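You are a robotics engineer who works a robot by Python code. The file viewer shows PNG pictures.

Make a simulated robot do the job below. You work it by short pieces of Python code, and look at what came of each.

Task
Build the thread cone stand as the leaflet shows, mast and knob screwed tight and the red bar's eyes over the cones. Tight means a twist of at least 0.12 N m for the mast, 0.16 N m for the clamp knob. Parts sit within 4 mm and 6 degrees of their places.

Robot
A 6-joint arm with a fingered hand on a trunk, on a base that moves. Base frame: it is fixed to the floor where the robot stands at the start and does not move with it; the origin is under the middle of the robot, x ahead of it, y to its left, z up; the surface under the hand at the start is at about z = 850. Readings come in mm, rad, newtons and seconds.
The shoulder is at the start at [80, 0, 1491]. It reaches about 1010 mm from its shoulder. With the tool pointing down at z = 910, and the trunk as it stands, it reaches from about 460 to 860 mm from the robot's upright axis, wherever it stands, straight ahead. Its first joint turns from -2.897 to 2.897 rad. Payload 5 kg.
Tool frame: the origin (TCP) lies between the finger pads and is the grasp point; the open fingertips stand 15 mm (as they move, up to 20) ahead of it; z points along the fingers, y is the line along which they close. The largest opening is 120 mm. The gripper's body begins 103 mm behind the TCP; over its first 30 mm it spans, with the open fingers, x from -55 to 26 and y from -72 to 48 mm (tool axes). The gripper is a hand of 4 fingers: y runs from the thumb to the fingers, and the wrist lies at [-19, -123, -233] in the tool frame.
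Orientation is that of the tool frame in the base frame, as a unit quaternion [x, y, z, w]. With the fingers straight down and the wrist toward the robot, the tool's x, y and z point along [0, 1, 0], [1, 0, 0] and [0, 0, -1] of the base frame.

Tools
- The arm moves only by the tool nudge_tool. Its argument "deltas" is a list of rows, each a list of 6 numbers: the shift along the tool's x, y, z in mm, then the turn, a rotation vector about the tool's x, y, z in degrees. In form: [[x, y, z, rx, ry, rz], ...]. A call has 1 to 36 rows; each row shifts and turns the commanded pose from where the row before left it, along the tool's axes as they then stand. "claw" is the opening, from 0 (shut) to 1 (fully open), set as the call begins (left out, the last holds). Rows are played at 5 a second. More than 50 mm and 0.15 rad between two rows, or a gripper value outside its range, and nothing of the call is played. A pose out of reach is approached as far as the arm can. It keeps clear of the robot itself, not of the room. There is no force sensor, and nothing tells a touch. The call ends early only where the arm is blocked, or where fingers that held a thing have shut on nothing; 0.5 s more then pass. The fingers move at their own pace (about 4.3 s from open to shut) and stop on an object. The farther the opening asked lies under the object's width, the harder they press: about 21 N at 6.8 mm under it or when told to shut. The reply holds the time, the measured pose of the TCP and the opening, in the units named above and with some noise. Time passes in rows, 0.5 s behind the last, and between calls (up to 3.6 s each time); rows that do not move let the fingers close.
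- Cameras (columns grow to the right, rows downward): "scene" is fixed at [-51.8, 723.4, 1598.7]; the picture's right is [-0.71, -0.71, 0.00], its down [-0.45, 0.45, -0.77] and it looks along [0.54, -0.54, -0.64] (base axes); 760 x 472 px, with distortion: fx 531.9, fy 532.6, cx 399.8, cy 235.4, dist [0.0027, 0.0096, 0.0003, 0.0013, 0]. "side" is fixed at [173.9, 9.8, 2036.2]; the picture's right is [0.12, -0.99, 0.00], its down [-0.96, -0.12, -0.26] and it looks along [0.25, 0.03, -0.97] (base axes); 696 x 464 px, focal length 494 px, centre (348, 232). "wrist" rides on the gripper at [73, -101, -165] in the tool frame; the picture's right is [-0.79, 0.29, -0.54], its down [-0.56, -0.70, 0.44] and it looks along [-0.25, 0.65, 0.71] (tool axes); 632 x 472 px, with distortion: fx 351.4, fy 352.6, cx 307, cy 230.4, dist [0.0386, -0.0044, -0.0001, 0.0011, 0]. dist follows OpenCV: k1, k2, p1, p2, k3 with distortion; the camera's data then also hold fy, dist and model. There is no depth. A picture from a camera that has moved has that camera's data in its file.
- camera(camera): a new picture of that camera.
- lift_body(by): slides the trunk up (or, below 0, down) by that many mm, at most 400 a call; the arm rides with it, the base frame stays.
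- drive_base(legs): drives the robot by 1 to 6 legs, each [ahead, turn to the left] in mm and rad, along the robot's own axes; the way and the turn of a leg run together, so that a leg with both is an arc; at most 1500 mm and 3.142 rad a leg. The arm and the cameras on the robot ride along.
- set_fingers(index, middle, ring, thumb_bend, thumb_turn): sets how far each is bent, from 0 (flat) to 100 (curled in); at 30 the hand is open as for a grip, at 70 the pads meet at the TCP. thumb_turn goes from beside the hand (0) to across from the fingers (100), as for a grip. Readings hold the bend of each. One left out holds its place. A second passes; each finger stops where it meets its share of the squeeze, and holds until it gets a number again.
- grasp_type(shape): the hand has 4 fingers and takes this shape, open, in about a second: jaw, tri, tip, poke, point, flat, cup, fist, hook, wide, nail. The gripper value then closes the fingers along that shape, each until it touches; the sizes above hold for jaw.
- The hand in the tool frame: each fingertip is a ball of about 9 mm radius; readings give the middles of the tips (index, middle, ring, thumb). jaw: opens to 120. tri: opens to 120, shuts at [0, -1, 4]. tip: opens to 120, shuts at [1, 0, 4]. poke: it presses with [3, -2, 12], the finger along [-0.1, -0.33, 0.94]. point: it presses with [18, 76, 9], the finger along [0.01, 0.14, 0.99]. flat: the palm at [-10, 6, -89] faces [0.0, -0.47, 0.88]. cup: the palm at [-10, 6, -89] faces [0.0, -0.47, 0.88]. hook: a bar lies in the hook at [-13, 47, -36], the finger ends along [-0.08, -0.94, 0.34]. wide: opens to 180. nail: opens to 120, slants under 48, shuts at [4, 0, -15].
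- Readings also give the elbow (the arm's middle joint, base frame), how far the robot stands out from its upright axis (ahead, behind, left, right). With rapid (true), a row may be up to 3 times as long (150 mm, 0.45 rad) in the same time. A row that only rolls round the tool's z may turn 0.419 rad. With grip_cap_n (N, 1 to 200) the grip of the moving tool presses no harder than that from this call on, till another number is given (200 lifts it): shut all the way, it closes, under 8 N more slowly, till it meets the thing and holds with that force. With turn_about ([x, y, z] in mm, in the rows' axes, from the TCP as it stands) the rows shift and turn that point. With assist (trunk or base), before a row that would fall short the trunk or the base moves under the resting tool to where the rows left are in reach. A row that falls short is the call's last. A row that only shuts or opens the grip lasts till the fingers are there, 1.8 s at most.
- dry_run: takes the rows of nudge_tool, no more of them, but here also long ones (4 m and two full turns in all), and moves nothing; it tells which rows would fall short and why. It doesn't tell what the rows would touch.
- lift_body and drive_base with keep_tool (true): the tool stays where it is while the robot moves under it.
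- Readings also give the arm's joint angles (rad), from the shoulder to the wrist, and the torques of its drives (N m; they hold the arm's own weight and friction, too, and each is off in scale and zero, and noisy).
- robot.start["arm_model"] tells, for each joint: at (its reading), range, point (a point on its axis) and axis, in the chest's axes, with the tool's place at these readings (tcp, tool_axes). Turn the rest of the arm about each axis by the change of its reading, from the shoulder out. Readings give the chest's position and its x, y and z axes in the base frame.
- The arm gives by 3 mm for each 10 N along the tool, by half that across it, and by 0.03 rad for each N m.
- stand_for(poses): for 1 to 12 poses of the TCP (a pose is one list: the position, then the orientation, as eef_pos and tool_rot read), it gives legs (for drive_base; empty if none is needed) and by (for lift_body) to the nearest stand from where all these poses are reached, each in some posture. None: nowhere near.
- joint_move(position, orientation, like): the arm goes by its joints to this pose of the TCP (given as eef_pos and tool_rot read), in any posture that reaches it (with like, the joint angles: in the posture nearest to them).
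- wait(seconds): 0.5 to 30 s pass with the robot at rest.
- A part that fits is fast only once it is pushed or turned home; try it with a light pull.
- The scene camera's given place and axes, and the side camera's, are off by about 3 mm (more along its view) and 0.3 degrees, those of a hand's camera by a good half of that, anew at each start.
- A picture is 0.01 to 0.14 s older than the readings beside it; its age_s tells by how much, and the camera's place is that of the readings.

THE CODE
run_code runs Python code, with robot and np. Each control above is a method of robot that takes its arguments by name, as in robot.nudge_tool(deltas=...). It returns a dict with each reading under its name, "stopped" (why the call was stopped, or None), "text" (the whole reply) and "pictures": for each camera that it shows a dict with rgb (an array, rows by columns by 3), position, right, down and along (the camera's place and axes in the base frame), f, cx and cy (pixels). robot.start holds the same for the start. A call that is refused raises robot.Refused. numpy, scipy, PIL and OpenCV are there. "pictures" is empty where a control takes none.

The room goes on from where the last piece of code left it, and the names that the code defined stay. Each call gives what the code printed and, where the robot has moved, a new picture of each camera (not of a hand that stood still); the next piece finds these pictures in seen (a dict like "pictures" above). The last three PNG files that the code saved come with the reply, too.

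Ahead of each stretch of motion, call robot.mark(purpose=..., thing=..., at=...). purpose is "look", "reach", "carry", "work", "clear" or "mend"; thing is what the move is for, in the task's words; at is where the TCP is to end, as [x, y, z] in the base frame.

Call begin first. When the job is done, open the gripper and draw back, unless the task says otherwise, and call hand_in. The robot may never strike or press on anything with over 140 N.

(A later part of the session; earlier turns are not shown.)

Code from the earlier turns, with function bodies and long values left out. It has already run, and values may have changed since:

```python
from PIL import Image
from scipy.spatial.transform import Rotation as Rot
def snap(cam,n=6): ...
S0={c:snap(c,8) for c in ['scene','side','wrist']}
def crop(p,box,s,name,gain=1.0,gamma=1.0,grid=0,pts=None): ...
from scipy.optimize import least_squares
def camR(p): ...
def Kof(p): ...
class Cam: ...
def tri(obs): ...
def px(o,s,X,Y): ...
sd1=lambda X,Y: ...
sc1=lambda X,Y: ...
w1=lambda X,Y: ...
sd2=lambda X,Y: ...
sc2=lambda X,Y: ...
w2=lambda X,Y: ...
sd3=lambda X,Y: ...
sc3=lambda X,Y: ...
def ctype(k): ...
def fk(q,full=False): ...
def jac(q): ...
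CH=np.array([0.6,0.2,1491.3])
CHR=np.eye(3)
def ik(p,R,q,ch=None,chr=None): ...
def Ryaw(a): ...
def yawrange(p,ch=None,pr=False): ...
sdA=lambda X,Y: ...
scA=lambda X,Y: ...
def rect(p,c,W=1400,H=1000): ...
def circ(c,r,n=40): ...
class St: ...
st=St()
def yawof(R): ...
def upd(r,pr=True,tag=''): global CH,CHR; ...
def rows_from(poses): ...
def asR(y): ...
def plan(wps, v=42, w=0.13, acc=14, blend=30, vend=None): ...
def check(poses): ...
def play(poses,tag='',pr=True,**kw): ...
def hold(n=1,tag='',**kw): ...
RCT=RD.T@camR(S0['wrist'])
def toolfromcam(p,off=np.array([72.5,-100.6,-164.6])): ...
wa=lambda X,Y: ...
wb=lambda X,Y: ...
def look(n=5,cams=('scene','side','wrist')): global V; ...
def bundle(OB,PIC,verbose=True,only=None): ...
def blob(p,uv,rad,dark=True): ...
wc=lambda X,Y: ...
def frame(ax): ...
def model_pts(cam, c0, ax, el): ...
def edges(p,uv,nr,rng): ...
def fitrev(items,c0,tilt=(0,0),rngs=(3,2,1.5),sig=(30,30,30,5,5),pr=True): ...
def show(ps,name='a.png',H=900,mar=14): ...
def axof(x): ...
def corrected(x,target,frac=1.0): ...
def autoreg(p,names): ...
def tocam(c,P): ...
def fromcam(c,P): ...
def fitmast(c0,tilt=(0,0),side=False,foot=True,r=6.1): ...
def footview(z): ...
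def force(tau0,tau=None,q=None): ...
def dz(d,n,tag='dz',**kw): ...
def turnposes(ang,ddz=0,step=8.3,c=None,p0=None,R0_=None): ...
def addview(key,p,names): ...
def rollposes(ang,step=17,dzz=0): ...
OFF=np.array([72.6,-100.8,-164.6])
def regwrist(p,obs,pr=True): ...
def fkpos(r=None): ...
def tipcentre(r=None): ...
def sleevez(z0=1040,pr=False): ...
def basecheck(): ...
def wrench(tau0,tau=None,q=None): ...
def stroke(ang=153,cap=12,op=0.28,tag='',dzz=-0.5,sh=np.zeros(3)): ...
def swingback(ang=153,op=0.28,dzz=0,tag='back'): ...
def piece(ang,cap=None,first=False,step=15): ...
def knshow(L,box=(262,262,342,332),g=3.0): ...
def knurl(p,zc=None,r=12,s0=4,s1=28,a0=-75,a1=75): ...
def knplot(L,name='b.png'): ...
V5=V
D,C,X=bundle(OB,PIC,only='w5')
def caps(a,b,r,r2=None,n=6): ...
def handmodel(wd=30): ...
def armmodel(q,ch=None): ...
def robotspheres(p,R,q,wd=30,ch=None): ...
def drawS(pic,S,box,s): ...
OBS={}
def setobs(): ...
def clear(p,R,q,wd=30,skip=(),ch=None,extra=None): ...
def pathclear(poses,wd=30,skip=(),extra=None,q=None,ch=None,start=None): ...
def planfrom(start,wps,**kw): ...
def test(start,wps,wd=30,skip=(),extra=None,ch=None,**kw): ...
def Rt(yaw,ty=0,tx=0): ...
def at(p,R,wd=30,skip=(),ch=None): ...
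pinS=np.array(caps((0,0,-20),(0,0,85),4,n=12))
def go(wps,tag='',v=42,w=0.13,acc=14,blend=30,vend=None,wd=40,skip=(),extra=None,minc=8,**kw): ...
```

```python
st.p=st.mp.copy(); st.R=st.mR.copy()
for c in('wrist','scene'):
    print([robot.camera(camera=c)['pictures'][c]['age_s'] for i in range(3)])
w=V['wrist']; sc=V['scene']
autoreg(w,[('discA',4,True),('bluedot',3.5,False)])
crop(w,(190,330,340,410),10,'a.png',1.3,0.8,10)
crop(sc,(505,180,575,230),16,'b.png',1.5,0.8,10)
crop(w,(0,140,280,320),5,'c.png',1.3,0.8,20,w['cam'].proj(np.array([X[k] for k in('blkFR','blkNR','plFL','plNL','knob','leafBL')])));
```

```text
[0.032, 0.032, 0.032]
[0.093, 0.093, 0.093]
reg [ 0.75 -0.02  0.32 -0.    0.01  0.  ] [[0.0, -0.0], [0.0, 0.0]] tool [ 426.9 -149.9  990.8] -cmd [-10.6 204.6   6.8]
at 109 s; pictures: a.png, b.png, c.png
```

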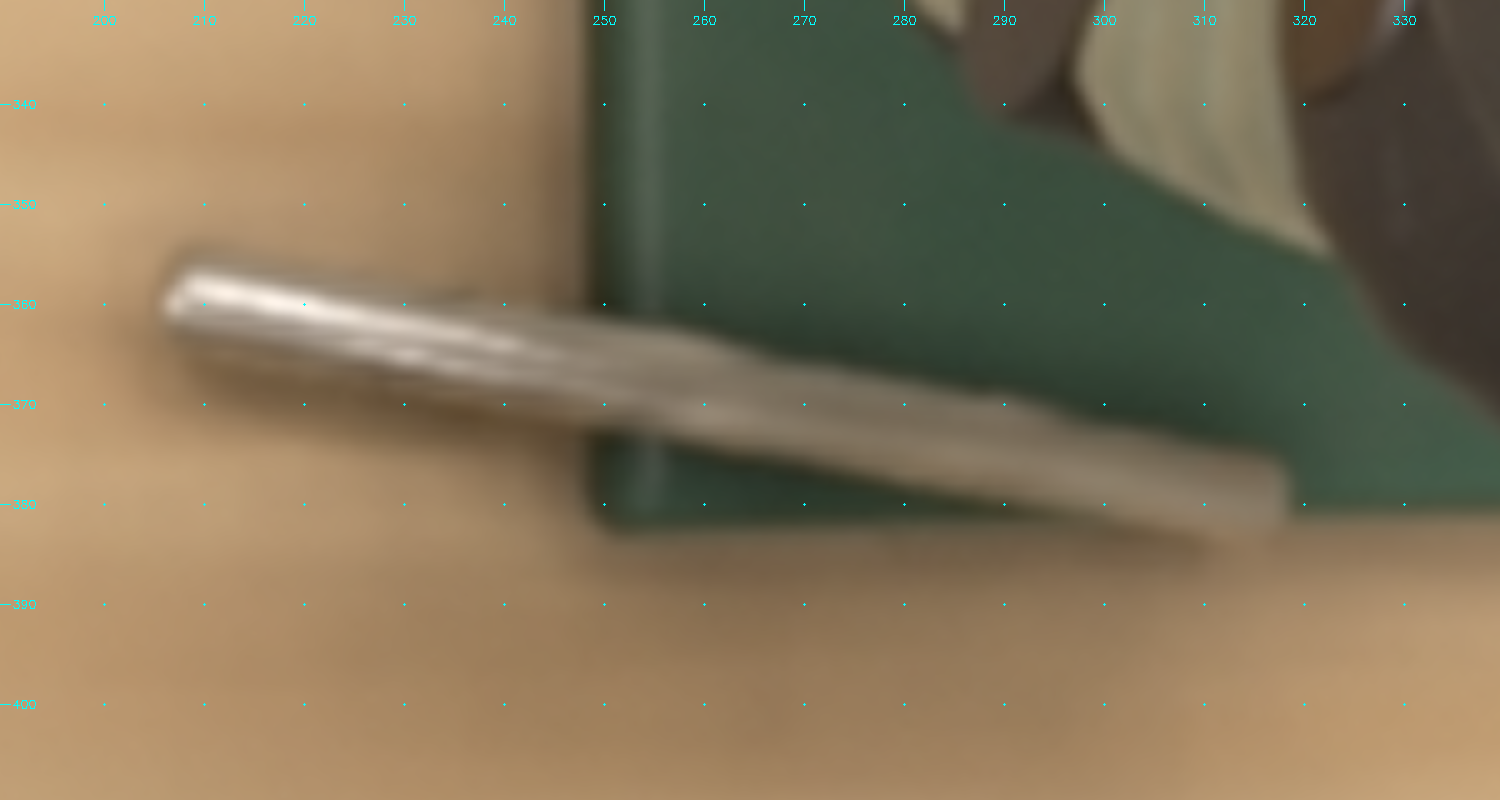

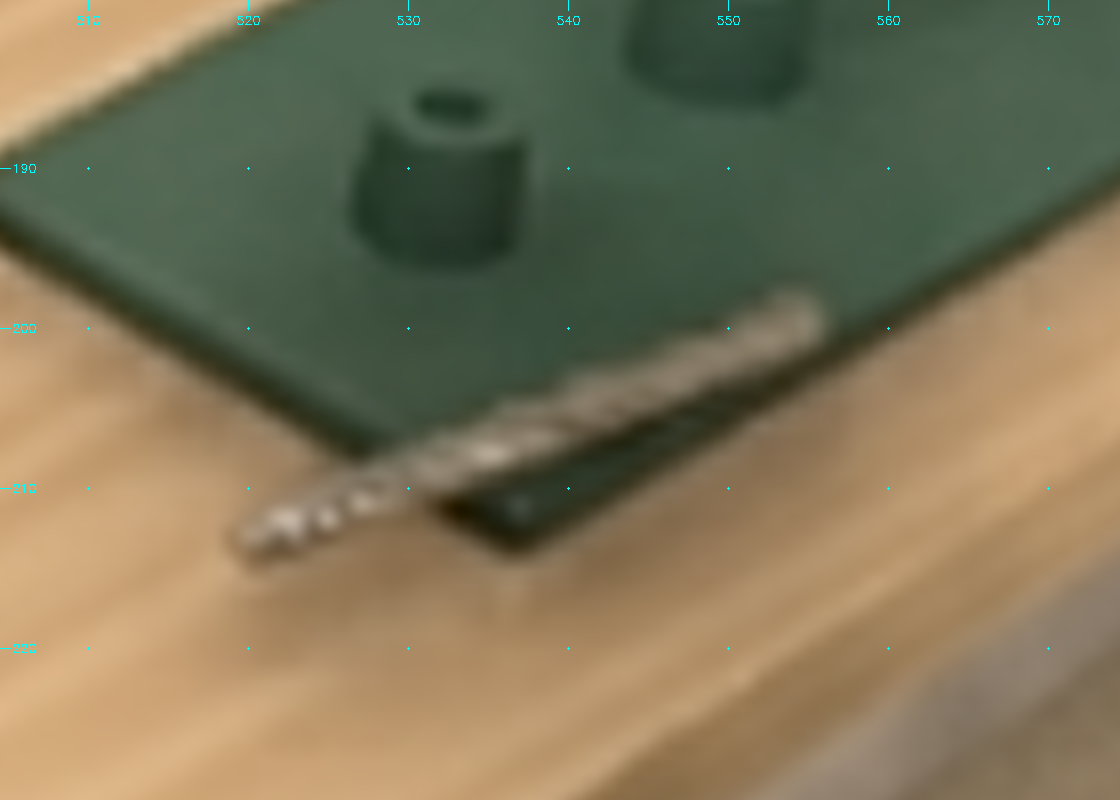

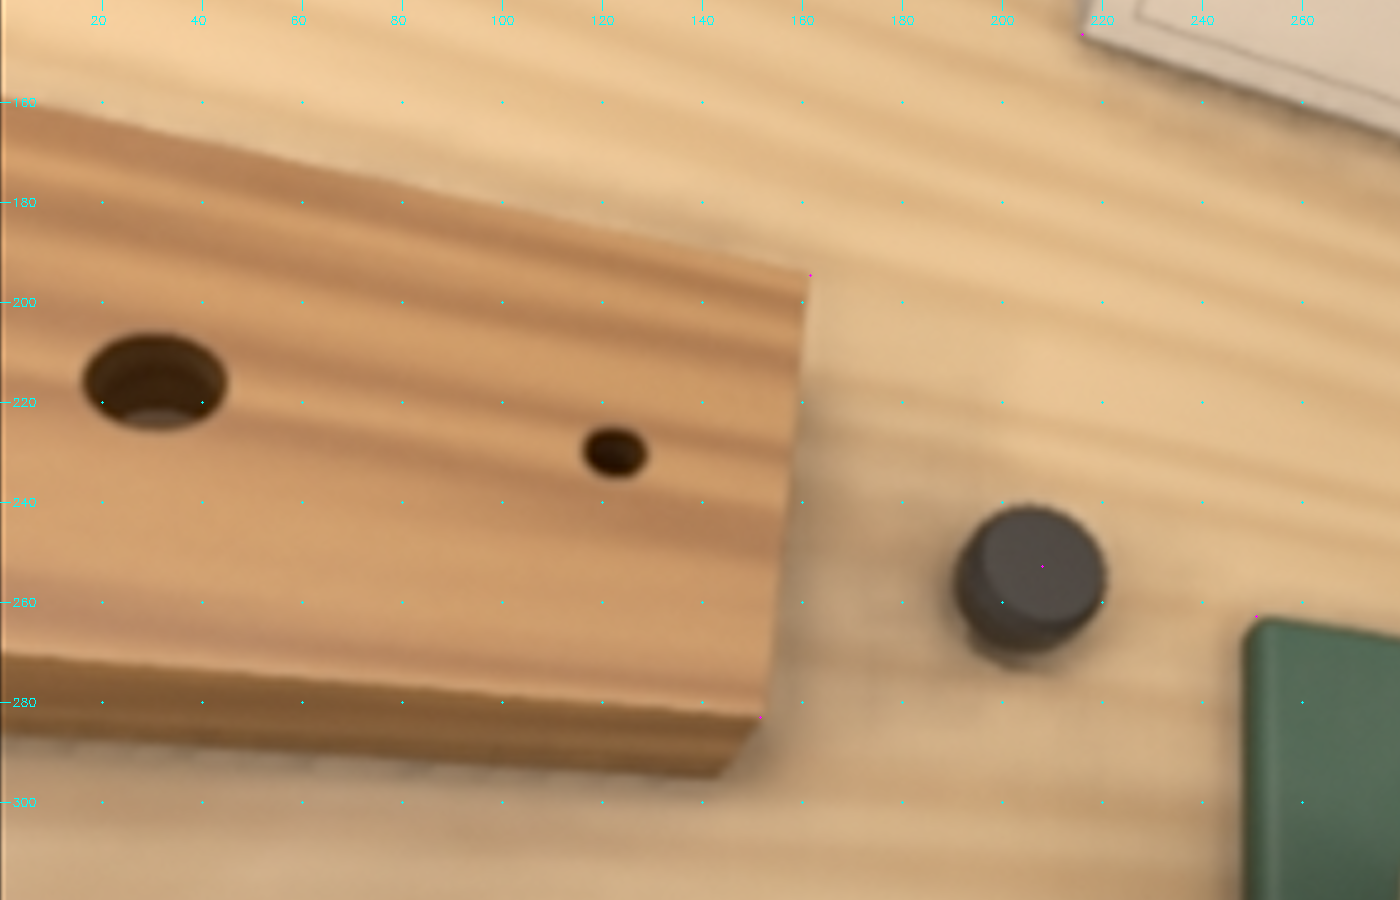

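```python
regwrist(w,[(X['discA'],blob(w,w['cam'].proj(X['discA']),5)),(X['blkFR'],px((0,140),5,810,272))),(X['blkNR'],px((0,140),5,762,716))),(X['leafBL'],px((0,140),5,1080,36)))])
ends=[]
for a,b in(((206.3,360.2),(519.3,213.5)),((318.5,379.6),(555.3,199.5))):
    P=tri([(w['cam'],a),(sc['cam'],b)]); ends.append(P); print(P.round(1),(w['cam'].proj(P)-a).round(1),(sc['cam'].proj(P)-b).round(1))
print(np.linalg.norm(ends[0]-ends[1]))
print({k:X[k].round(1) for k in('plNL','plNR','plFL','plFR')})
print('table edge',w['cam'].atz((60,463),854.5),w['cam'].atz((400,412),854.5),C['side'].atz(sd2(0,672),854.5),C['side'].atz(sd2(1140,838),854.5))
print('boss foot',sc['cam'].atz((532,196.3),864),sc['cam'].atz((532,196.3),866))
x=fitrev([(S0['wrist']|{'cam':C['w0']},('c',0,12.5,-60,60))],[X['sockL'][0],X['sockL'][1],865],sig=(.1,.1,10,.1,.1))
```

```text
Traceback (most recent call last):
  File "code36", line 2
    regwrist(w,[(X['discA'],blob(w,w['cam'].proj(X['discA']),5)),(X['blkFR'],px((0,140),5,810,272))),(X['blkNR'],px((0,140),5,762,716))),(X['leafBL'],px((0,140),5,1080,36)))])
                                                                                                   ^
SyntaxError: closing parenthesis ')' does not match opening parenthesis '['
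at 109 s; pictures: none, as the robot has not moved
```

```python
wd_=lambda a,b:px((0,140),5,a,b)
regwrist(w,[(X['discA'],blob(w,w['cam'].proj(X['discA']),5)),(X['blkFR'],wd_(810,272)),(X['blkNR'],wd_(762,716)),(X['leafBL'],wd_(1080,36))])
ends=[]
for a,b in(((206.3,360.2),(519.3,213.5)),((318.5,379.6),(555.3,199.5))):
    P=tri([(w['cam'],a),(sc['cam'],b)]); ends.append(P); print(P.round(1),(w['cam'].proj(P)-a).round(1),(sc['cam'].proj(P)-b).round(1))
print(np.linalg.norm(ends[0]-ends[1]))
print({k:X[k].round(1) for k in('plNL','plNR','plFL','plFR')})
print('table edge',w['cam'].atz((60,463),854.5),w['cam'].atz((400,412),854.5),C['side'].atz(sd2(0,672),854.5),C['side'].atz(sd2(1140,838),854.5))
x=fitrev([(S0['wrist']|{'cam':C['w0']},('c',0,12.5,-60,60))],[X['sockL'][0],X['sockL'][1],865],sig=(.1,.1,10,.1,.1))
```

```text
reg [ 0.73  0.13  0.02 -0.    0.02  0.01] [[0.1, -0.0], [-0.0, 0.6], [-0.2, -0.0], [0.4, -0.5]] tool [ 426.7 -149.8  990.9] -cmd [-10.8 204.7   6.9]
[ 421.2 -135.4  869.8] [-0.8 -1.2] [0.5 0. ]
[ 394.9 -240.1  867.7] [-0.7 -0.5] [ 0.3 -0.1]
108.0177651399019
{'plNL': array([ 401.9, -176.4,  861.7]), 'plNR': array([ 381.2, -394.3,  862. ]), 'plFL': array([ 508.9, -187.2,  861.3]), 'plFR': array([ 487.3, -403.2,  862.9])}
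table edge [372.44721264 -49.8045116  854.5       ] [ 352.87864824 -348.14726472  854.5       ] [ 364.00819651 -156.27148587  854.5       ] [ 354.61494455 -544.39794461  854.5       ]
fit [ 450.92 -225.46  862.76    0.     -0.  ] sd [0.1  0.1  0.74 0.1  0.1 ] rms px [0.26]
at 109 s; pictures: none, as the robot has not moved
```

```python
robot.mark(purpose='mend',thing='fallen spool pin',at=[408,-188,872])
upd(robot.wait(seconds=1.0))
look(5)
crop(V['wrist'],(150,300,400,472),5,'a.png',1.3,0.8,10);
```

```text
t 110.5 stop: None | cmd [ 427.9 -149.9  991.2] yaw -31.4 err [-0.1  0.   0.2] rot [ 0.1   0.06 -0.  ] w 0.3 ch 1559.8
    tips [[3.2, 7.5, 5.3], [-10.8, -4.0, -56.0], [-32.7, -8.3, -65.4], [-1.4, -9.4, 4.0]] bend [67.0, 93.0, 95.0, 70.0, 100.0] tau [0.29, 4.51, -0.01, 10.86, -0.13, 0.95, 0.12]
tool by cam [ 426.6 -148.8  990.6] err [-1.3  1.1 -0.6] [ 0.1   0.08 -0.01]
at 112 s; pictures: scene, wrist, side, a.png
```

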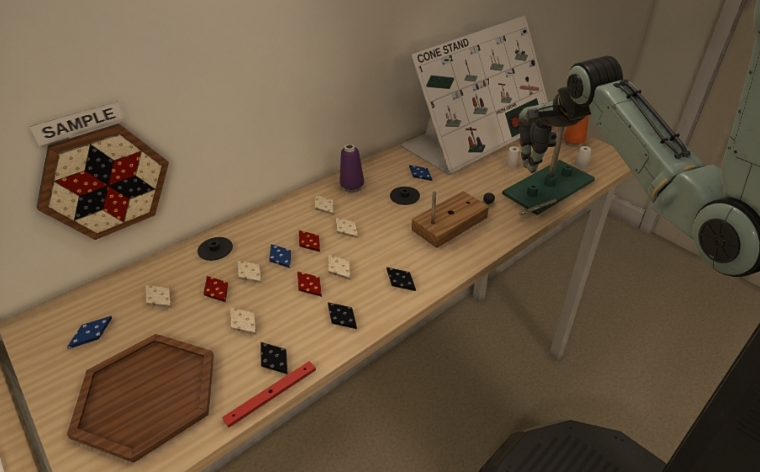

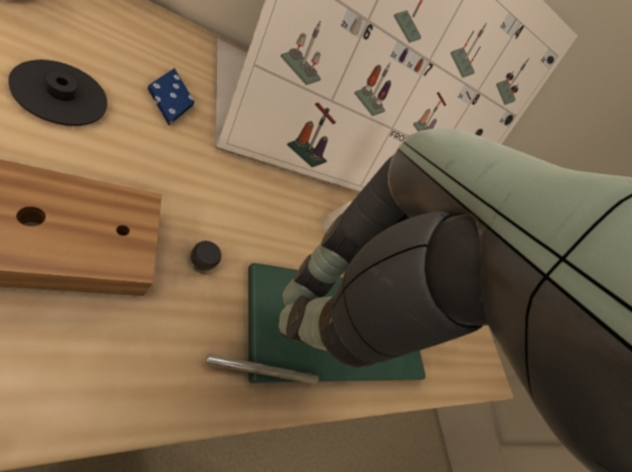

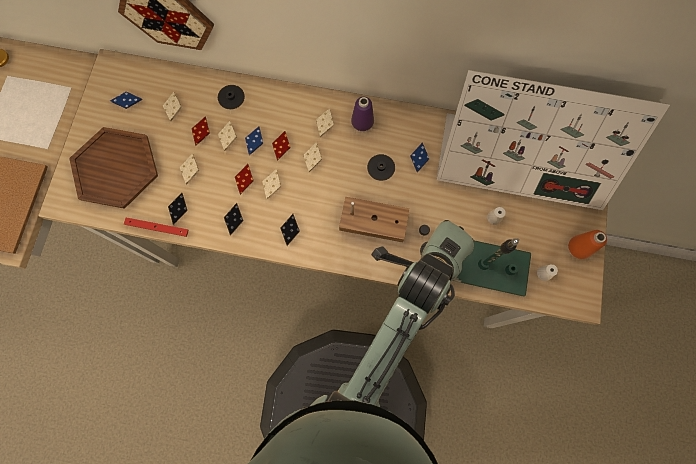

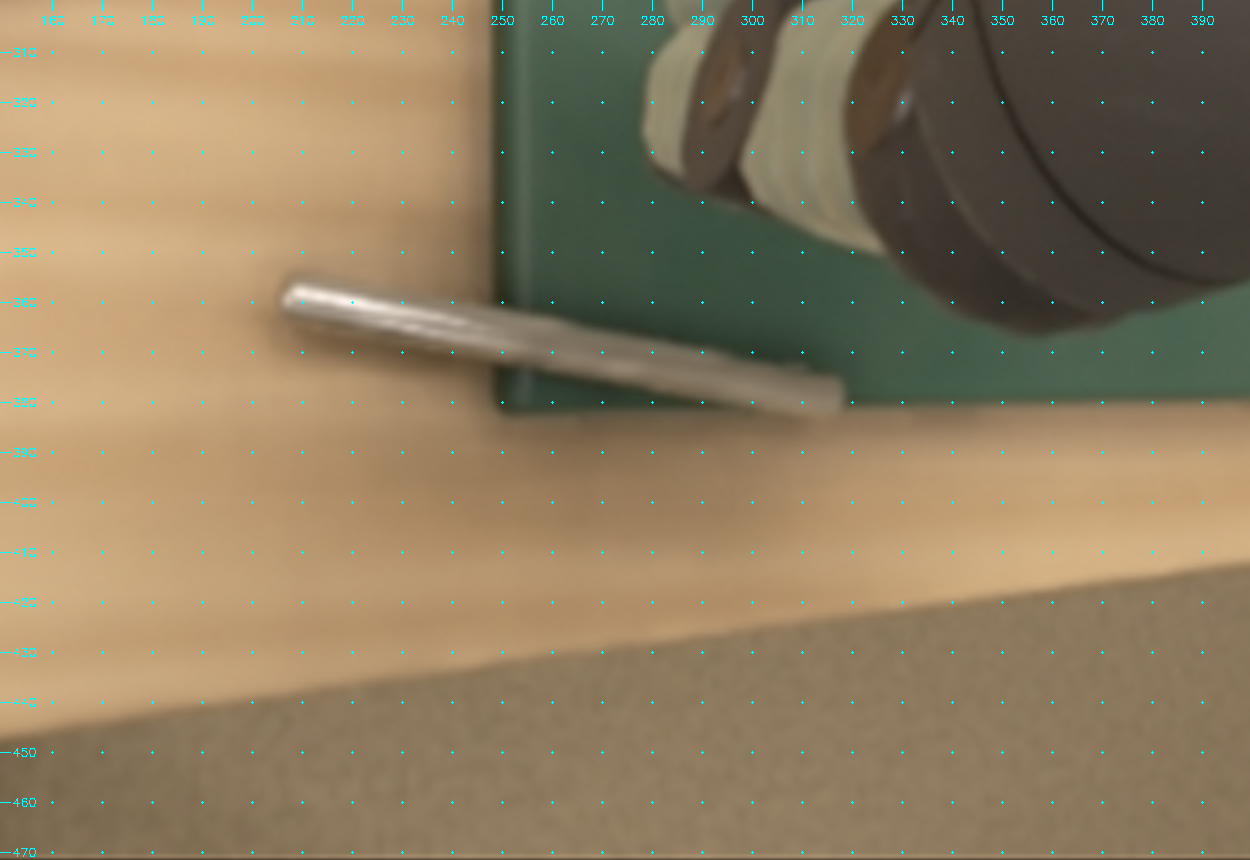

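```python
look(6); w=V['wrist']; sc=V['scene']
X['holeR']=w['cam'].atz(wd_(615,452),884.2)
regwrist(w,[(X['discA'],blob(w,w['cam'].proj(X['discA']),5)),(X['blkFR'],wd_(810,272)),(X['blkNR'],wd_(762,716)),(X['leafBL'],wd_(1080,36))])
def fitgen(items,c0,ax0,rngs=(3,2,1.5),sig=(30,30,30,5,5),pr=True):
    ax0=np.array(ax0,float)/np.linalg.norm(ax0); b1=np.cross(ax0,[0,0,1.] if abs(ax0[2])<.9 else [0,1.,0]); b1/=np.linalg.norm(b1); b2=np.cross(b1,ax0)
    x=np.r_[c0,0,0].astype(float); xp=x.copy(); A=lambda x:ax0+np.radians(x[3])*b1+np.radians(x[4])*b2
    for rng in rngs:
        obs=[]
        for p,el in items:
            P,Q=model_pts(p['cam'],x[:3],A(x),el); uv=p['cam'].proj(P); tg=p['cam'].proj(Q)-uv; tg/=np.linalg.norm(tg,axis=1)[:,None]; nr=np.c_[-tg[:,1],tg[:,0]]
            e,ww=edges(p,uv,nr,rng*(1.5 if p['f']<400 else 1)); obs.append((e,nr,ww))
        def f(x,sep=False):
            r=[(((p['cam'].proj(model_pts(p['cam'],x[:3],A(x),el)[0])-e)*nr).sum(1))*ww/0.4 for (p,el),(e,nr,ww) in zip(items,obs)]
            return r if sep else np.r_[np.concatenate(r),(x-xp)/np.array(sig)]
        s=least_squares(f,x,loss='soft_l1'); x=s.x
    sd=np.sqrt(np.diag(np.linalg.inv(s.jac.T@s.jac))); a=A(x)/np.linalg.norm(A(x))
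    if pr: print('fit',x[:3].round(2),a.round(4),'sd',sd.round(2),'rms px',[round(float(np.sqrt((r**2).mean())*0.4),2) for r in f(x,True)])
    for p,el in items: p['ov']=[]
    for p,el in items: p['ov'].append(p['cam'].proj(model_pts(p['cam'],x[:3],A(x),el)[0]))
    return x[:3],a
c0,ax=fitgen([(w,('s',45,92,4,4,(1,-1))),(w,('s',92,106,4,4,(1,))),(sc,('s',45,100,4,4,(1,-1)))],[421,-135,867.5],[-26.3,-104.7,0],rngs=(1.5,1.2,1),sig=(5,1,5,3,.1)); show([w,sc])
print('dir',np.degrees(np.arctan2(ax[1],ax[0])),'ends by wrist',w['cam'].atz((206.3,360.2),c0[2]),w['cam'].atz((318.5,379.6),c0[2]+3))
# camera in the tool frame
def toolcam():
    p=dict(S0['wrist']); p['position']=OFF; p['right'],p['down'],p['along']=RCT.T; return Cam(p,D['wrist'])
TC=toolcam(); print('pin top in tool at the failed grip',TC.atz((330.4,295.4),-21),'hole',TC.atz((257.5,332),59))
w5=V5['wrist']; 
def ballpts(c,P,r=9):
    d=P-c.t; d/=np.linalg.norm(d); a,e1,e2=frame(d); t=np.linspace(0,6.28,40)[:,None]; return c.proj(P+r*(np.cos(t)*e1+np.sin(t)*e2))
crop(w5,(255,245,345,385),8,'b.png',1.5,0.8,10,np.vstack([ballpts(TC,np.array([0.7,26,5.7])),ballpts(TC,np.array([-0.2,-26.6,3.5]))]))
def dry(poses):
    r=robot.dry_run(deltas=rows_from(poses)); return r['text']
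G=c0+ax*20+[0,0,4]
for tx in(0,-6,6):
    R=Rt(-14,0,tx); print(tx,(G+R@[-19,-123,-233]).round(0),dry(plan([(G+[12,0,45],R),(G,R)])))
```

```text
tool by cam [ 426.6 -148.8  990.6] err [-1.3  1.1 -0.6] [ 0.1   0.08 -0.01]
reg [0.69 0.01 0.12 0.   0.02 0.01] [[0.2, -0.0], [-0.1, 0.5], [-0.2, -0.0], [0.4, -0.6]] tool [ 426.7 -149.7  990.9] -cmd [-1.2  0.2 -0.3]
fit [ 421.89 -135.01  868.28] [-0.2504 -0.9681 -0.0001] sd [0.48 1.   0.4  0.3  0.1 ] rms px [0.51, 0.21, 0.26]
dir -104.49953417491255 ends by wrist [ 420.45450295 -136.45597222  868.28194051] [ 394.18996501 -238.17032503  871.28194051]
pin top in tool at the failed grip [ -3.81898146   2.52968724 -21.        ] hole [-0.63160873  0.19503124 59.        ]
0 [ 293. -143. 1105.] would fall short: row 1, 2, 3, 4, 5, 6 (row 1: the arm would meet the robot's body; short by 7.0 mm and 0.035 rad; another posture of the arm reaches the last pose; with assist the robot looks for a place from which the rows are in reach)
fingertips at the last pose, as now bent (base frame): [[424.0, -152.0, 864.0], [409.0, -164.0, 928.0], [400.0, -185.0, 938.0], [408.0, -153.0, 866.0]]
-6 [ 270. -137. 1091.] would fall short: row 1, 2, 3, 4, 5, 6, 7 (row 1: the arm would meet the robot's body; short by 6.0 mm and 0.017 rad; the last pose is in reach with the trunk moved by -250.0 mm; with assist the robot looks for a place from which the rows are in reach)
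fingertips at the last pose, as now bent (base frame): [[424.0, -152.0, 865.0], [403.0, -163.0, 928.0], [393.0, -183.0, 937.0], [408.0, -153.0, 865.0]]
6 [ 317. -149. 1117.] every row is in reach
fingertips at the last pose, as now bent (base frame): [[423.0, -152.0, 864.0], [415.0, -166.0, 928.0], [407.0, -186.0, 939.0], [408.0, -152.0, 867.0]]
at 112 s; pictures: scene, wrist, side, a.png, b.png
```

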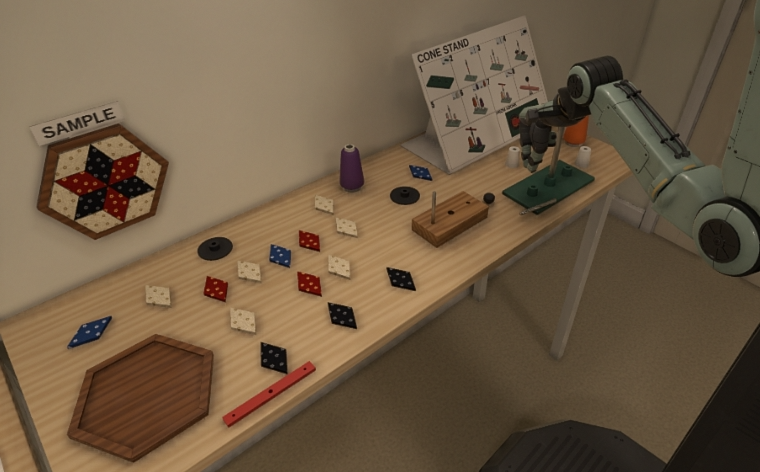

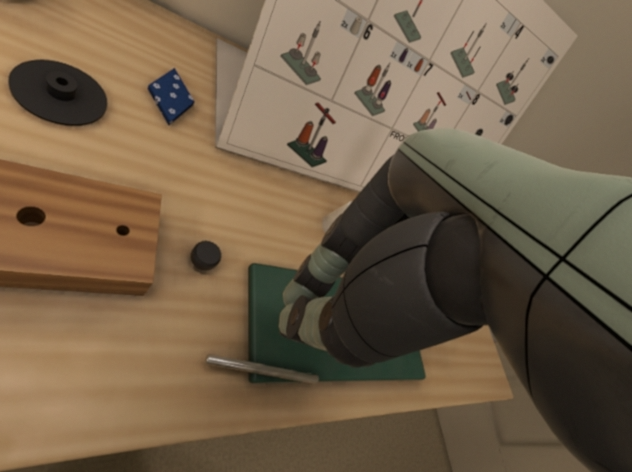

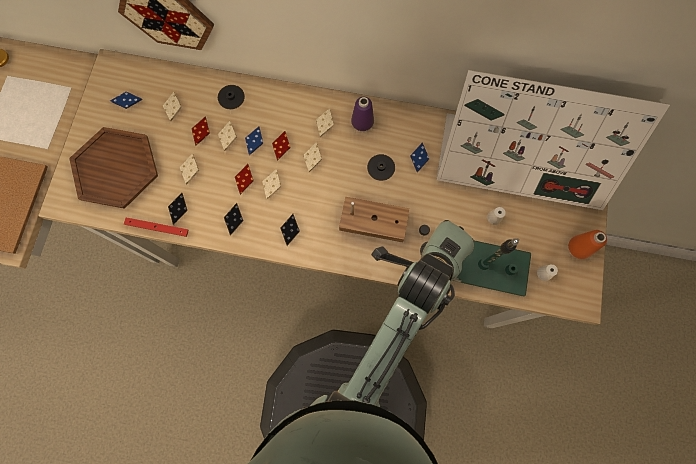

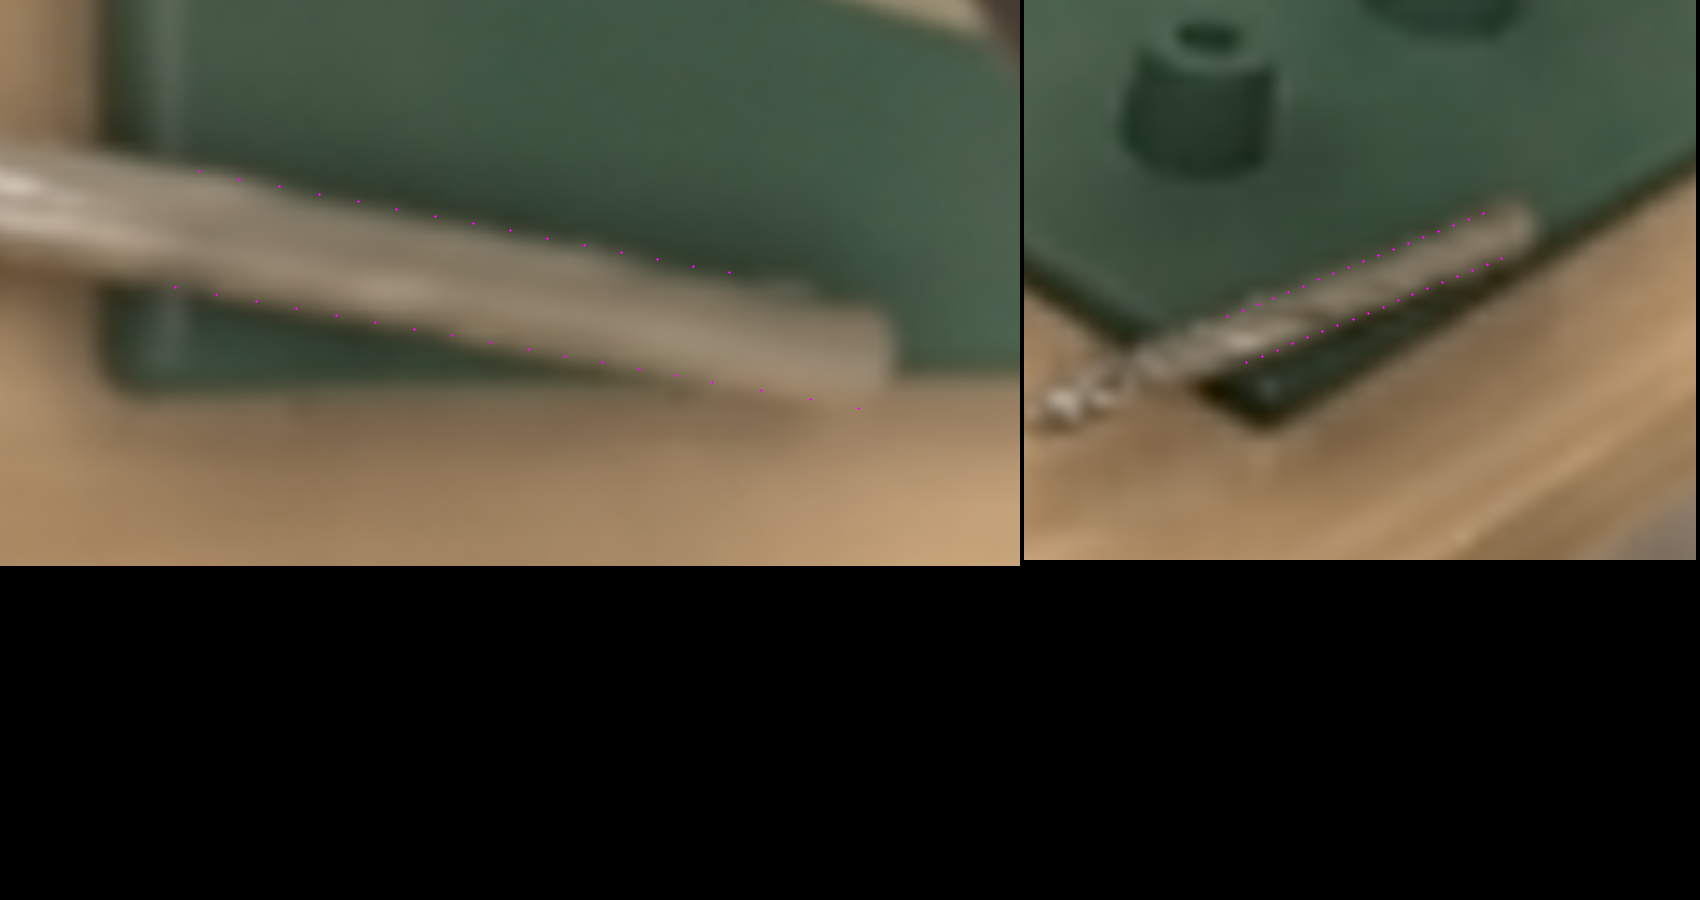

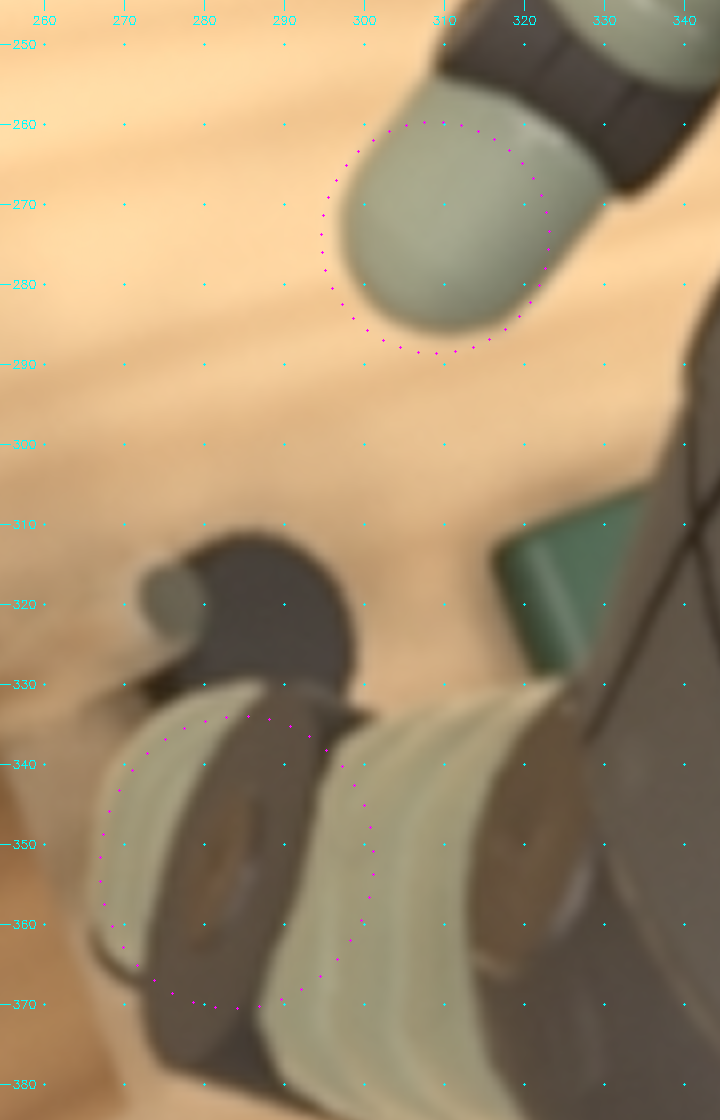

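```python
def Rh(al):
    a=np.radians(al); z=np.array([np.cos(a),np.sin(a),0]); x=np.array([0,0,1.]); return np.c_[x,np.cross(z,x),z]
bc=(X['blkFR']+X['blkNL'])/2; bu=(X['blkFL']-X['blkFR'])/160; bv=np.cross(bu,[0,0,1])
OBS['block']=[tuple((bc+bu*a+bv*b)[:2])+(855,884.5,14) for a in np.linspace(-70,70,8) for b in(-30,-10,10,30)]
OBS['knob']=[(X['knob'][0],X['knob'][1],855,871,13)]
def occl(cam,P,S):
    d=cam.t-P; L=np.linalg.norm(d); d/=L; t=np.clip((S[:,:3]-P)@d,0,L-40); return (np.linalg.norm(S[:,:3]-P-t[:,None]*d,axis=1)-S[:,3]).min()
pinH=np.array(caps((20,0,4),(-90,0,4),4,n=12))
Rg=Rt(-14.3,0,6); qg,e=ik(G,Rg,st.q); print(qg.round(2))
SL=X['sockL']
for al in(-90,-75,-60,-50,-40,-30,-20):
    Rf=Rh(al); ps=planfrom((G,Rg),[(G+[8,0,40],Rg),(np.r_[SL[:2],990],Rf),(np.r_[SL[:2],954],Rf)])
    c=pathclear(ps,10,extra=pinH,q=qg,start=(G,Rg)); q=qg; j2=9
    for p,R in ps: q,e=ik(p,R,q); j2=min(j2,q[1])
    S=robotspheres(np.r_[SL[:2],980],Rf,ik(np.r_[SL[:2],980],Rf,q)[0],8)
    print(al,c,'j2min %.2f'%j2,q.round(2),'vis',[round(occl(C[k],SL+[0,0,h],S)) for k in('scene','side') for h in(0,25)])
print(TC.proj(np.array([[-90,0,4.],[-80,0,4],[-100,0,4],[20,0,4]])))
```

```text
[ 0.57 -0.24  0.    1.81  0.18 -1.06 -0.36]
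-90 {'mast': 44.7, 'pinL': -46.1, 'block': 0.8, 'knob': 39.5, 'jm': 0.0} j2min -0.47 [-0.06  0.44  0.    0.46 -1.09 -2.01  2.98] vis [-10, -10, -4, -3]
-75 {'mast': 41.0, 'pinL': -35.4, 'block': 0.5, 'knob': 39.5, 'jm': 0.0} j2min -0.48 [-0.09  0.39  0.    0.44 -1.24 -1.91  3.  ] vis [-38, -39, 3, 3]
-60 {'mast': 37.8, 'pinL': 31.2, 'block': 15.2, 'knob': 39.5, 'jm': 0.0} j2min -0.48 [-0.11  0.14  0.    0.82 -1.44 -1.76  3.  ] vis [-14, -14, 10, 9]
-50 {'mast': 36.1, 'block': 50.3, 'knob': 39.5, 'jm': 0.0} j2min -0.48 [-0.1   0.01  0.    0.99 -1.55 -1.61  3.  ] vis [-15, -15, 15, 11]
-40 {'mast': 34.9, 'block': 53.2, 'knob': 39.5, 'jm': 0.0} j2min -0.48 [-0.05 -0.11  0.    1.11 -1.66 -1.43  3.  ] vis [-13, -18, 15, 13]
-30 {'mast': 33.3, 'block': 53.2, 'knob': 39.5, 'jm': 0.0} j2min -0.47 [ 0.18 -0.34  0.    0.79  2.86 -1.31 -1.9 ] vis [-1, -9, 10, 10]
-20 {'mast': 29.8, 'block': 53.1, 'knob': 39.4, 'jm': 0.0} j2min -0.45 [ 0.24 -0.29  0.    0.87  2.86 -1.16 -1.99] vis [17, 1, 5, 6]
[[410.72459731 381.09510898]
 [399.27350412 373.69745695]
 [421.96166722 388.36084423]
 [270.5714409  291.0797704 ]]
at 112 s; pictures: none, as the robot has not moved
```

```python
def pose7(p,R): return [float(v) for v in p]+[float(v) for v in Rot.from_matrix(R).as_quat()]
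for al in(-15,-20,-25,-30,-35,-45):
    out=[]
    for z in(1000,975,952):
        q,e=ik(np.r_[SL[:2],z]-Rh(al)@[0,0,4],Rh(al),[-0.05,-0.11,0,1.11,1.5,1.43,-0.1]); out.append((q.round(2).tolist(),round(e,1)))
    r=robot.stand_for(poses=[pose7(np.r_[SL[:2],z]-Rh(al)@[0,0,4],Rh(al)) for z in(1000,975,952)])
    print(al,out,r['text'].replace('\n',' | '))
def jointpath(qa,qb,wd=10,extra=None):
    res={}
    for t in np.linspace(0,1,21):
        q=qa+(qb-qa)*t; p,R=fk(q); p=p+CH
        if round(t*20)%4==0: print('  ',round(t,2),p.round(0),'pin end',(p+R@[-90,0,4]).round(0))
        for n,d in clear(p,R,q,wd,extra=extra).items(): res[n]=min(res.get(n,1e9),d)
    return {k:round(float(v)) for k,v in res.items() if v<90}
qa,e=ik([450,-135,985],Rg,qg); qb,e2_=ik([465,-200,1010],Rh(-32),[-0.05,-0.11,0,1.11,1.5,1.43,-0.1]); print(qa.round(2),qb.round(2),e,e2_)
print(jointpath(qa,qb,extra=pinH))
```

```text
-15 [([0.26, -0.36, 0.0, 1.47, 1.04, 0.77, 0.69], np.float64(0.0)), ([0.26, -0.32, 0.0, 1.36, 0.98, 0.81, 0.78], np.float64(0.0)), ([0.26, -0.28, 0.0, 1.25, 0.92, 0.85, 0.86], np.float64(0.0))] legs: [[0.0, -0.785], [-106.1, 0.0], [0.0, 0.785]] | by: -100.0
-20 [([0.16, -0.33, 0.0, 1.46, 1.2, 0.92, 0.57], np.float64(0.0)), ([0.16, -0.3, 0.0, 1.34, 1.15, 0.95, 0.66], np.float64(0.0)), ([0.16, -0.26, 0.0, 1.23, 1.1, 0.98, 0.74], np.float64(0.0))] legs: [[-75.0, 0.0]] | by: -100.0
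-25 [([0.07, -0.3, 0.0, 1.43, 1.31, 1.07, 0.5], np.float64(0.0)), ([0.07, -0.26, 0.0, 1.32, 1.27, 1.09, 0.59], np.float64(0.0)), ([0.07, -0.22, 0.0, 1.2, 1.23, 1.11, 0.67], np.float64(0.0))] legs: [[-75.0, 0.0]] | by: -100.0
-30 [([0.01, -0.26, 0.0, 1.4, 1.39, 1.2, 0.46], np.float64(0.0)), ([0.01, -0.22, 0.0, 1.28, 1.36, 1.21, 0.54], np.float64(0.0)), ([0.01, -0.18, 0.0, 1.16, 1.33, 1.23, 0.63], np.float64(0.0))] legs: [[-75.0, 0.0]] | by: -100.0
-35 [([-0.04, -0.21, 0.0, 1.36, 1.46, 1.32, 0.43], np.float64(0.0)), ([-0.04, -0.17, 0.0, 1.24, 1.44, 1.33, 0.52], np.float64(0.0)), ([-0.04, -0.13, 0.0, 1.12, 1.42, 1.34, 0.6], np.float64(0.0))] legs: [[0.0, -1.571], [75.0, 0.0], [0.0, 1.571]] | by: -100.0
-45 [([-0.09, -0.11, 0.0, 1.27, 1.55, 1.53, 0.41], np.float64(0.0)), ([-0.09, -0.07, 0.0, 1.14, 1.55, 1.53, 0.5], np.float64(0.0)), ([-0.09, -0.02, 0.0, 1.01, 1.55, 1.53, 0.58], np.float64(0.0))] legs: [] | by: -100.0
[ 0.45 -0.17  0.    2.09  0.11 -1.38 -0.19] [-0.1  -0.21  0.    1.4   1.47  1.33  0.4 ] 0.00048219479605149894 0.011454244233462377
   0.0 [ 450. -135.  985.] pin end [ 427. -222.  981.]
   0.2 [ 568.  -68. 1012.] pin end [ 551. -151.  981.]
   0.4 [ 629.  -38. 1065.] pin end [ 618. -104. 1005.]
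   0.6 [ 633.  -69. 1094.] pin end [ 628. -110. 1014.]
   0.8 [ 579. -139. 1070.] pin end [ 580. -155.  981.]
   1.0 [ 465. -200. 1010.] pin end [ 468. -202.  920.]
{'mast': 54, 'knob': 72}
at 112 s; pictures: scene, wrist, side
```

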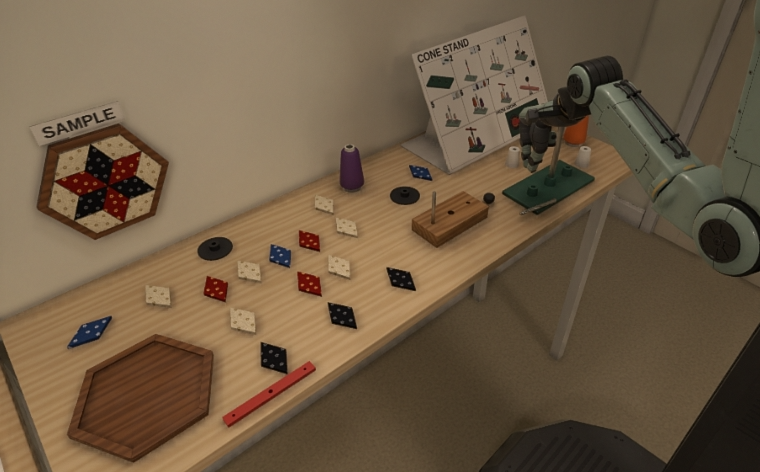

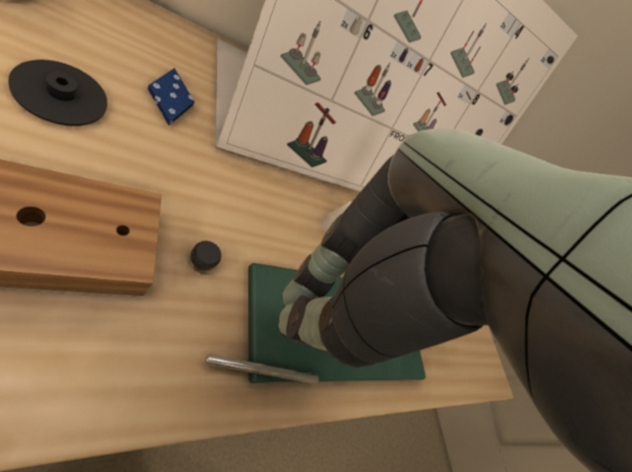

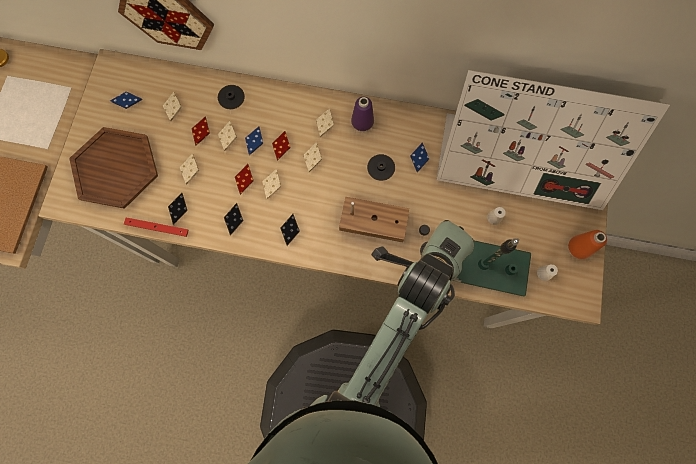

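```python
def jposes(qa,qb,n):
    out=[]
    for t in np.linspace(0,1,n+1)[1:]:
        p,R=fk(qa+(qb-qa)*t); out.append((CHR@p+CH,CHR@R))
    return out
for al in(-30,-38,-45,-52,-58):
    Rf=Rh(al); qb,e=ik([465,-200,1010],Rf,[-0.05,-0.11,0,1.11,1.5,1.43,-0.1])
    ps=[(np.array([450,-135,985.]),Rg)]+jposes(qa,qb,28)+[(np.r_[SL[:2],z]-Rf@[0,0,4],Rf) for z in(990,970,950)]
    print(al,qb.round(2),dry(ps).split('\n')[0])
```

```text
-30 [-0.09 -0.23  0.    1.41  1.45  1.28  0.4 ] every row is in reach
-38 [-0.14 -0.15  0.    1.34  1.53  1.46  0.38] every row is in reach
-45 [-0.16 -0.07  0.    1.27  1.58  1.59  0.37] every row is in reach
-52 [-0.17  0.01  0.    1.18  1.63  1.71  0.39] every row is in reach
-58 [-0.16  0.08  0.    1.09  1.67  1.8   0.41] every row is in reach
at 112 s; pictures: scene, wrist, side
```

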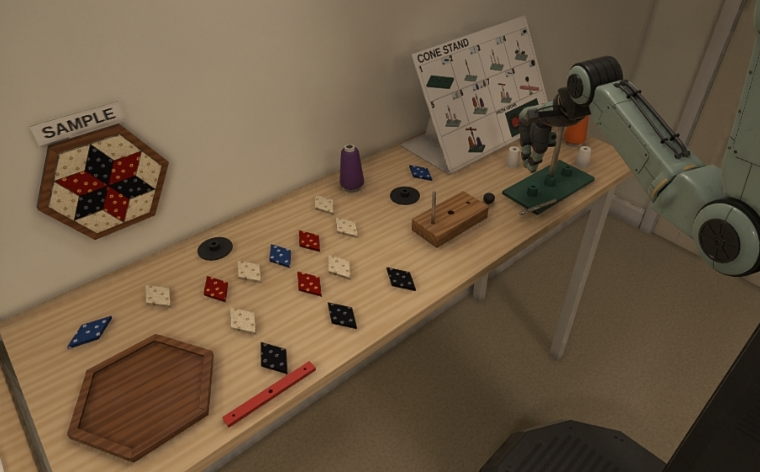

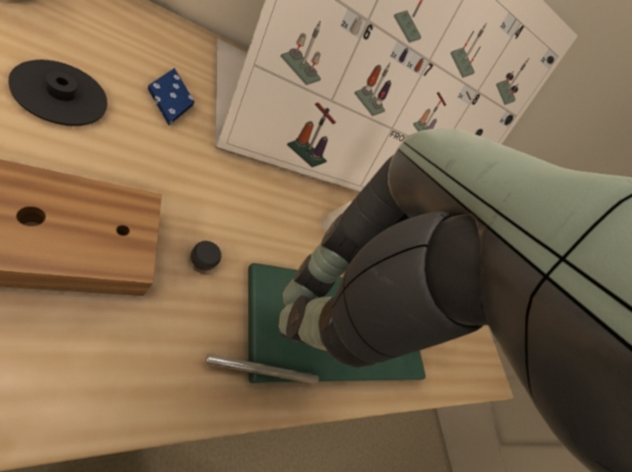

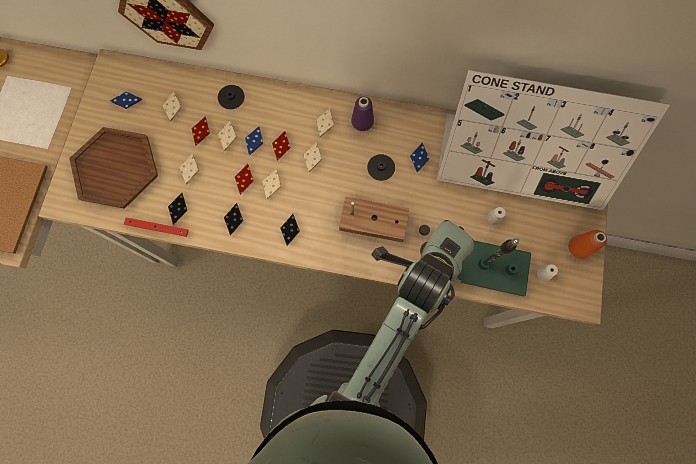

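```python
def play(poses,tag='',pr=True,chk=True,**kw):
    if chk: check(poses)
    rows=rows_from(poses); assert len(rows)<=36,len(rows)
    if np.abs(np.array(rows)).sum()>8:
        t=dry(poses); assert t.startswith('every row is in reach'),t
    r=robot.nudge_tool(deltas=rows,**kw); st.p,st.R=np.array(poses[-1][0],float),poses[-1][1]
    upd(r,pr,tag)
    if r['stopped'] or 'out of reach' in r['text'] or np.linalg.norm(st.mp-st.p)>14: print(r['text']); raise RuntimeError('stopped')
    return r
E0=np.array([421.4,-136.4,868.2]); axp=np.array([-0.2504,-0.9681,0])
Rg=Rt(-14.5,0,6); PC=np.array([0,-0.3,3.6])
G=E0+axp*20-Rg@PC; print(G)
robot.mark(purpose='mend',thing='fallen spool pin',at=G.round(0).tolist())
upd(robot.grasp_type(shape='tri'))
go([(G+[6,0,60],Rg),(G+[0,0,22],Rg)],'over fallen pin',v=7,w=0.04,acc=5,claw=0.2)
look(6); w=V['wrist']; sc=V['scene']
crop(w,(0,0,420,472),2.5,'a.png',1.3,0.8,20,w['cam'].proj(np.array([X[k] for k in('blkFR','blkNR','plFL','plNL','knob','leafBL','holeR')]+[E0,E0+axp*108])))
crop(sc,(495,165,575,235),12,'b.png',1.5,0.8,10);
```

```text
[ 417.04516955 -155.93092113  871.74892028]
 t 112.4 stop: None | cmd [ 427.9 -149.9  991.2] yaw -31.4 err [-0.1  0.   0.1] rot [ 0.1   0.06 -0.  ] w 112.0 ch 1559.8
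    tips [[9.3, 65.1, 5.1], [-10.8, 65.6, 5.4], [-32.7, -8.3, -65.4], [0.6, -65.1, 3.3]] bend [32.0, 32.0, 95.0, 34.0, 98.0] tau [0.43, 4.44, 0.0, 11.31, -0.15, 0.99, 0.12]
clearance {'ikerr': 0.0, 'mast': 62.9, 'block': 55.7, 'knob': 42.8, 'jm': 0.4} 16 rows
over fallen pin t 116.2 stop: None | cmd [ 417.  -155.9  893.7] yaw -14.5 err [-1.8 -0.2 -2.4] rot [-0.11  0.07 -0.15] w 25.8 ch 1559.8
    tips [[11.7, 21.0, 5.1], [-12.1, 21.6, 3.5], [-32.7, -8.3, -65.4], [-0.5, -21.8, 2.6]] bend [62.0, 62.0, 95.0, 61.0, 100.0] tau [0.47, 5.08, 0.02, 10.95, 0.58, 0.82, 0.08]
tool by cam [ 413.4 -154.6  890.8] err [-3.7  1.3 -2.9] [ 0.    0.06 -0.25]
at 116 s; pictures: scene, wrist, side, a.png, b.png
```

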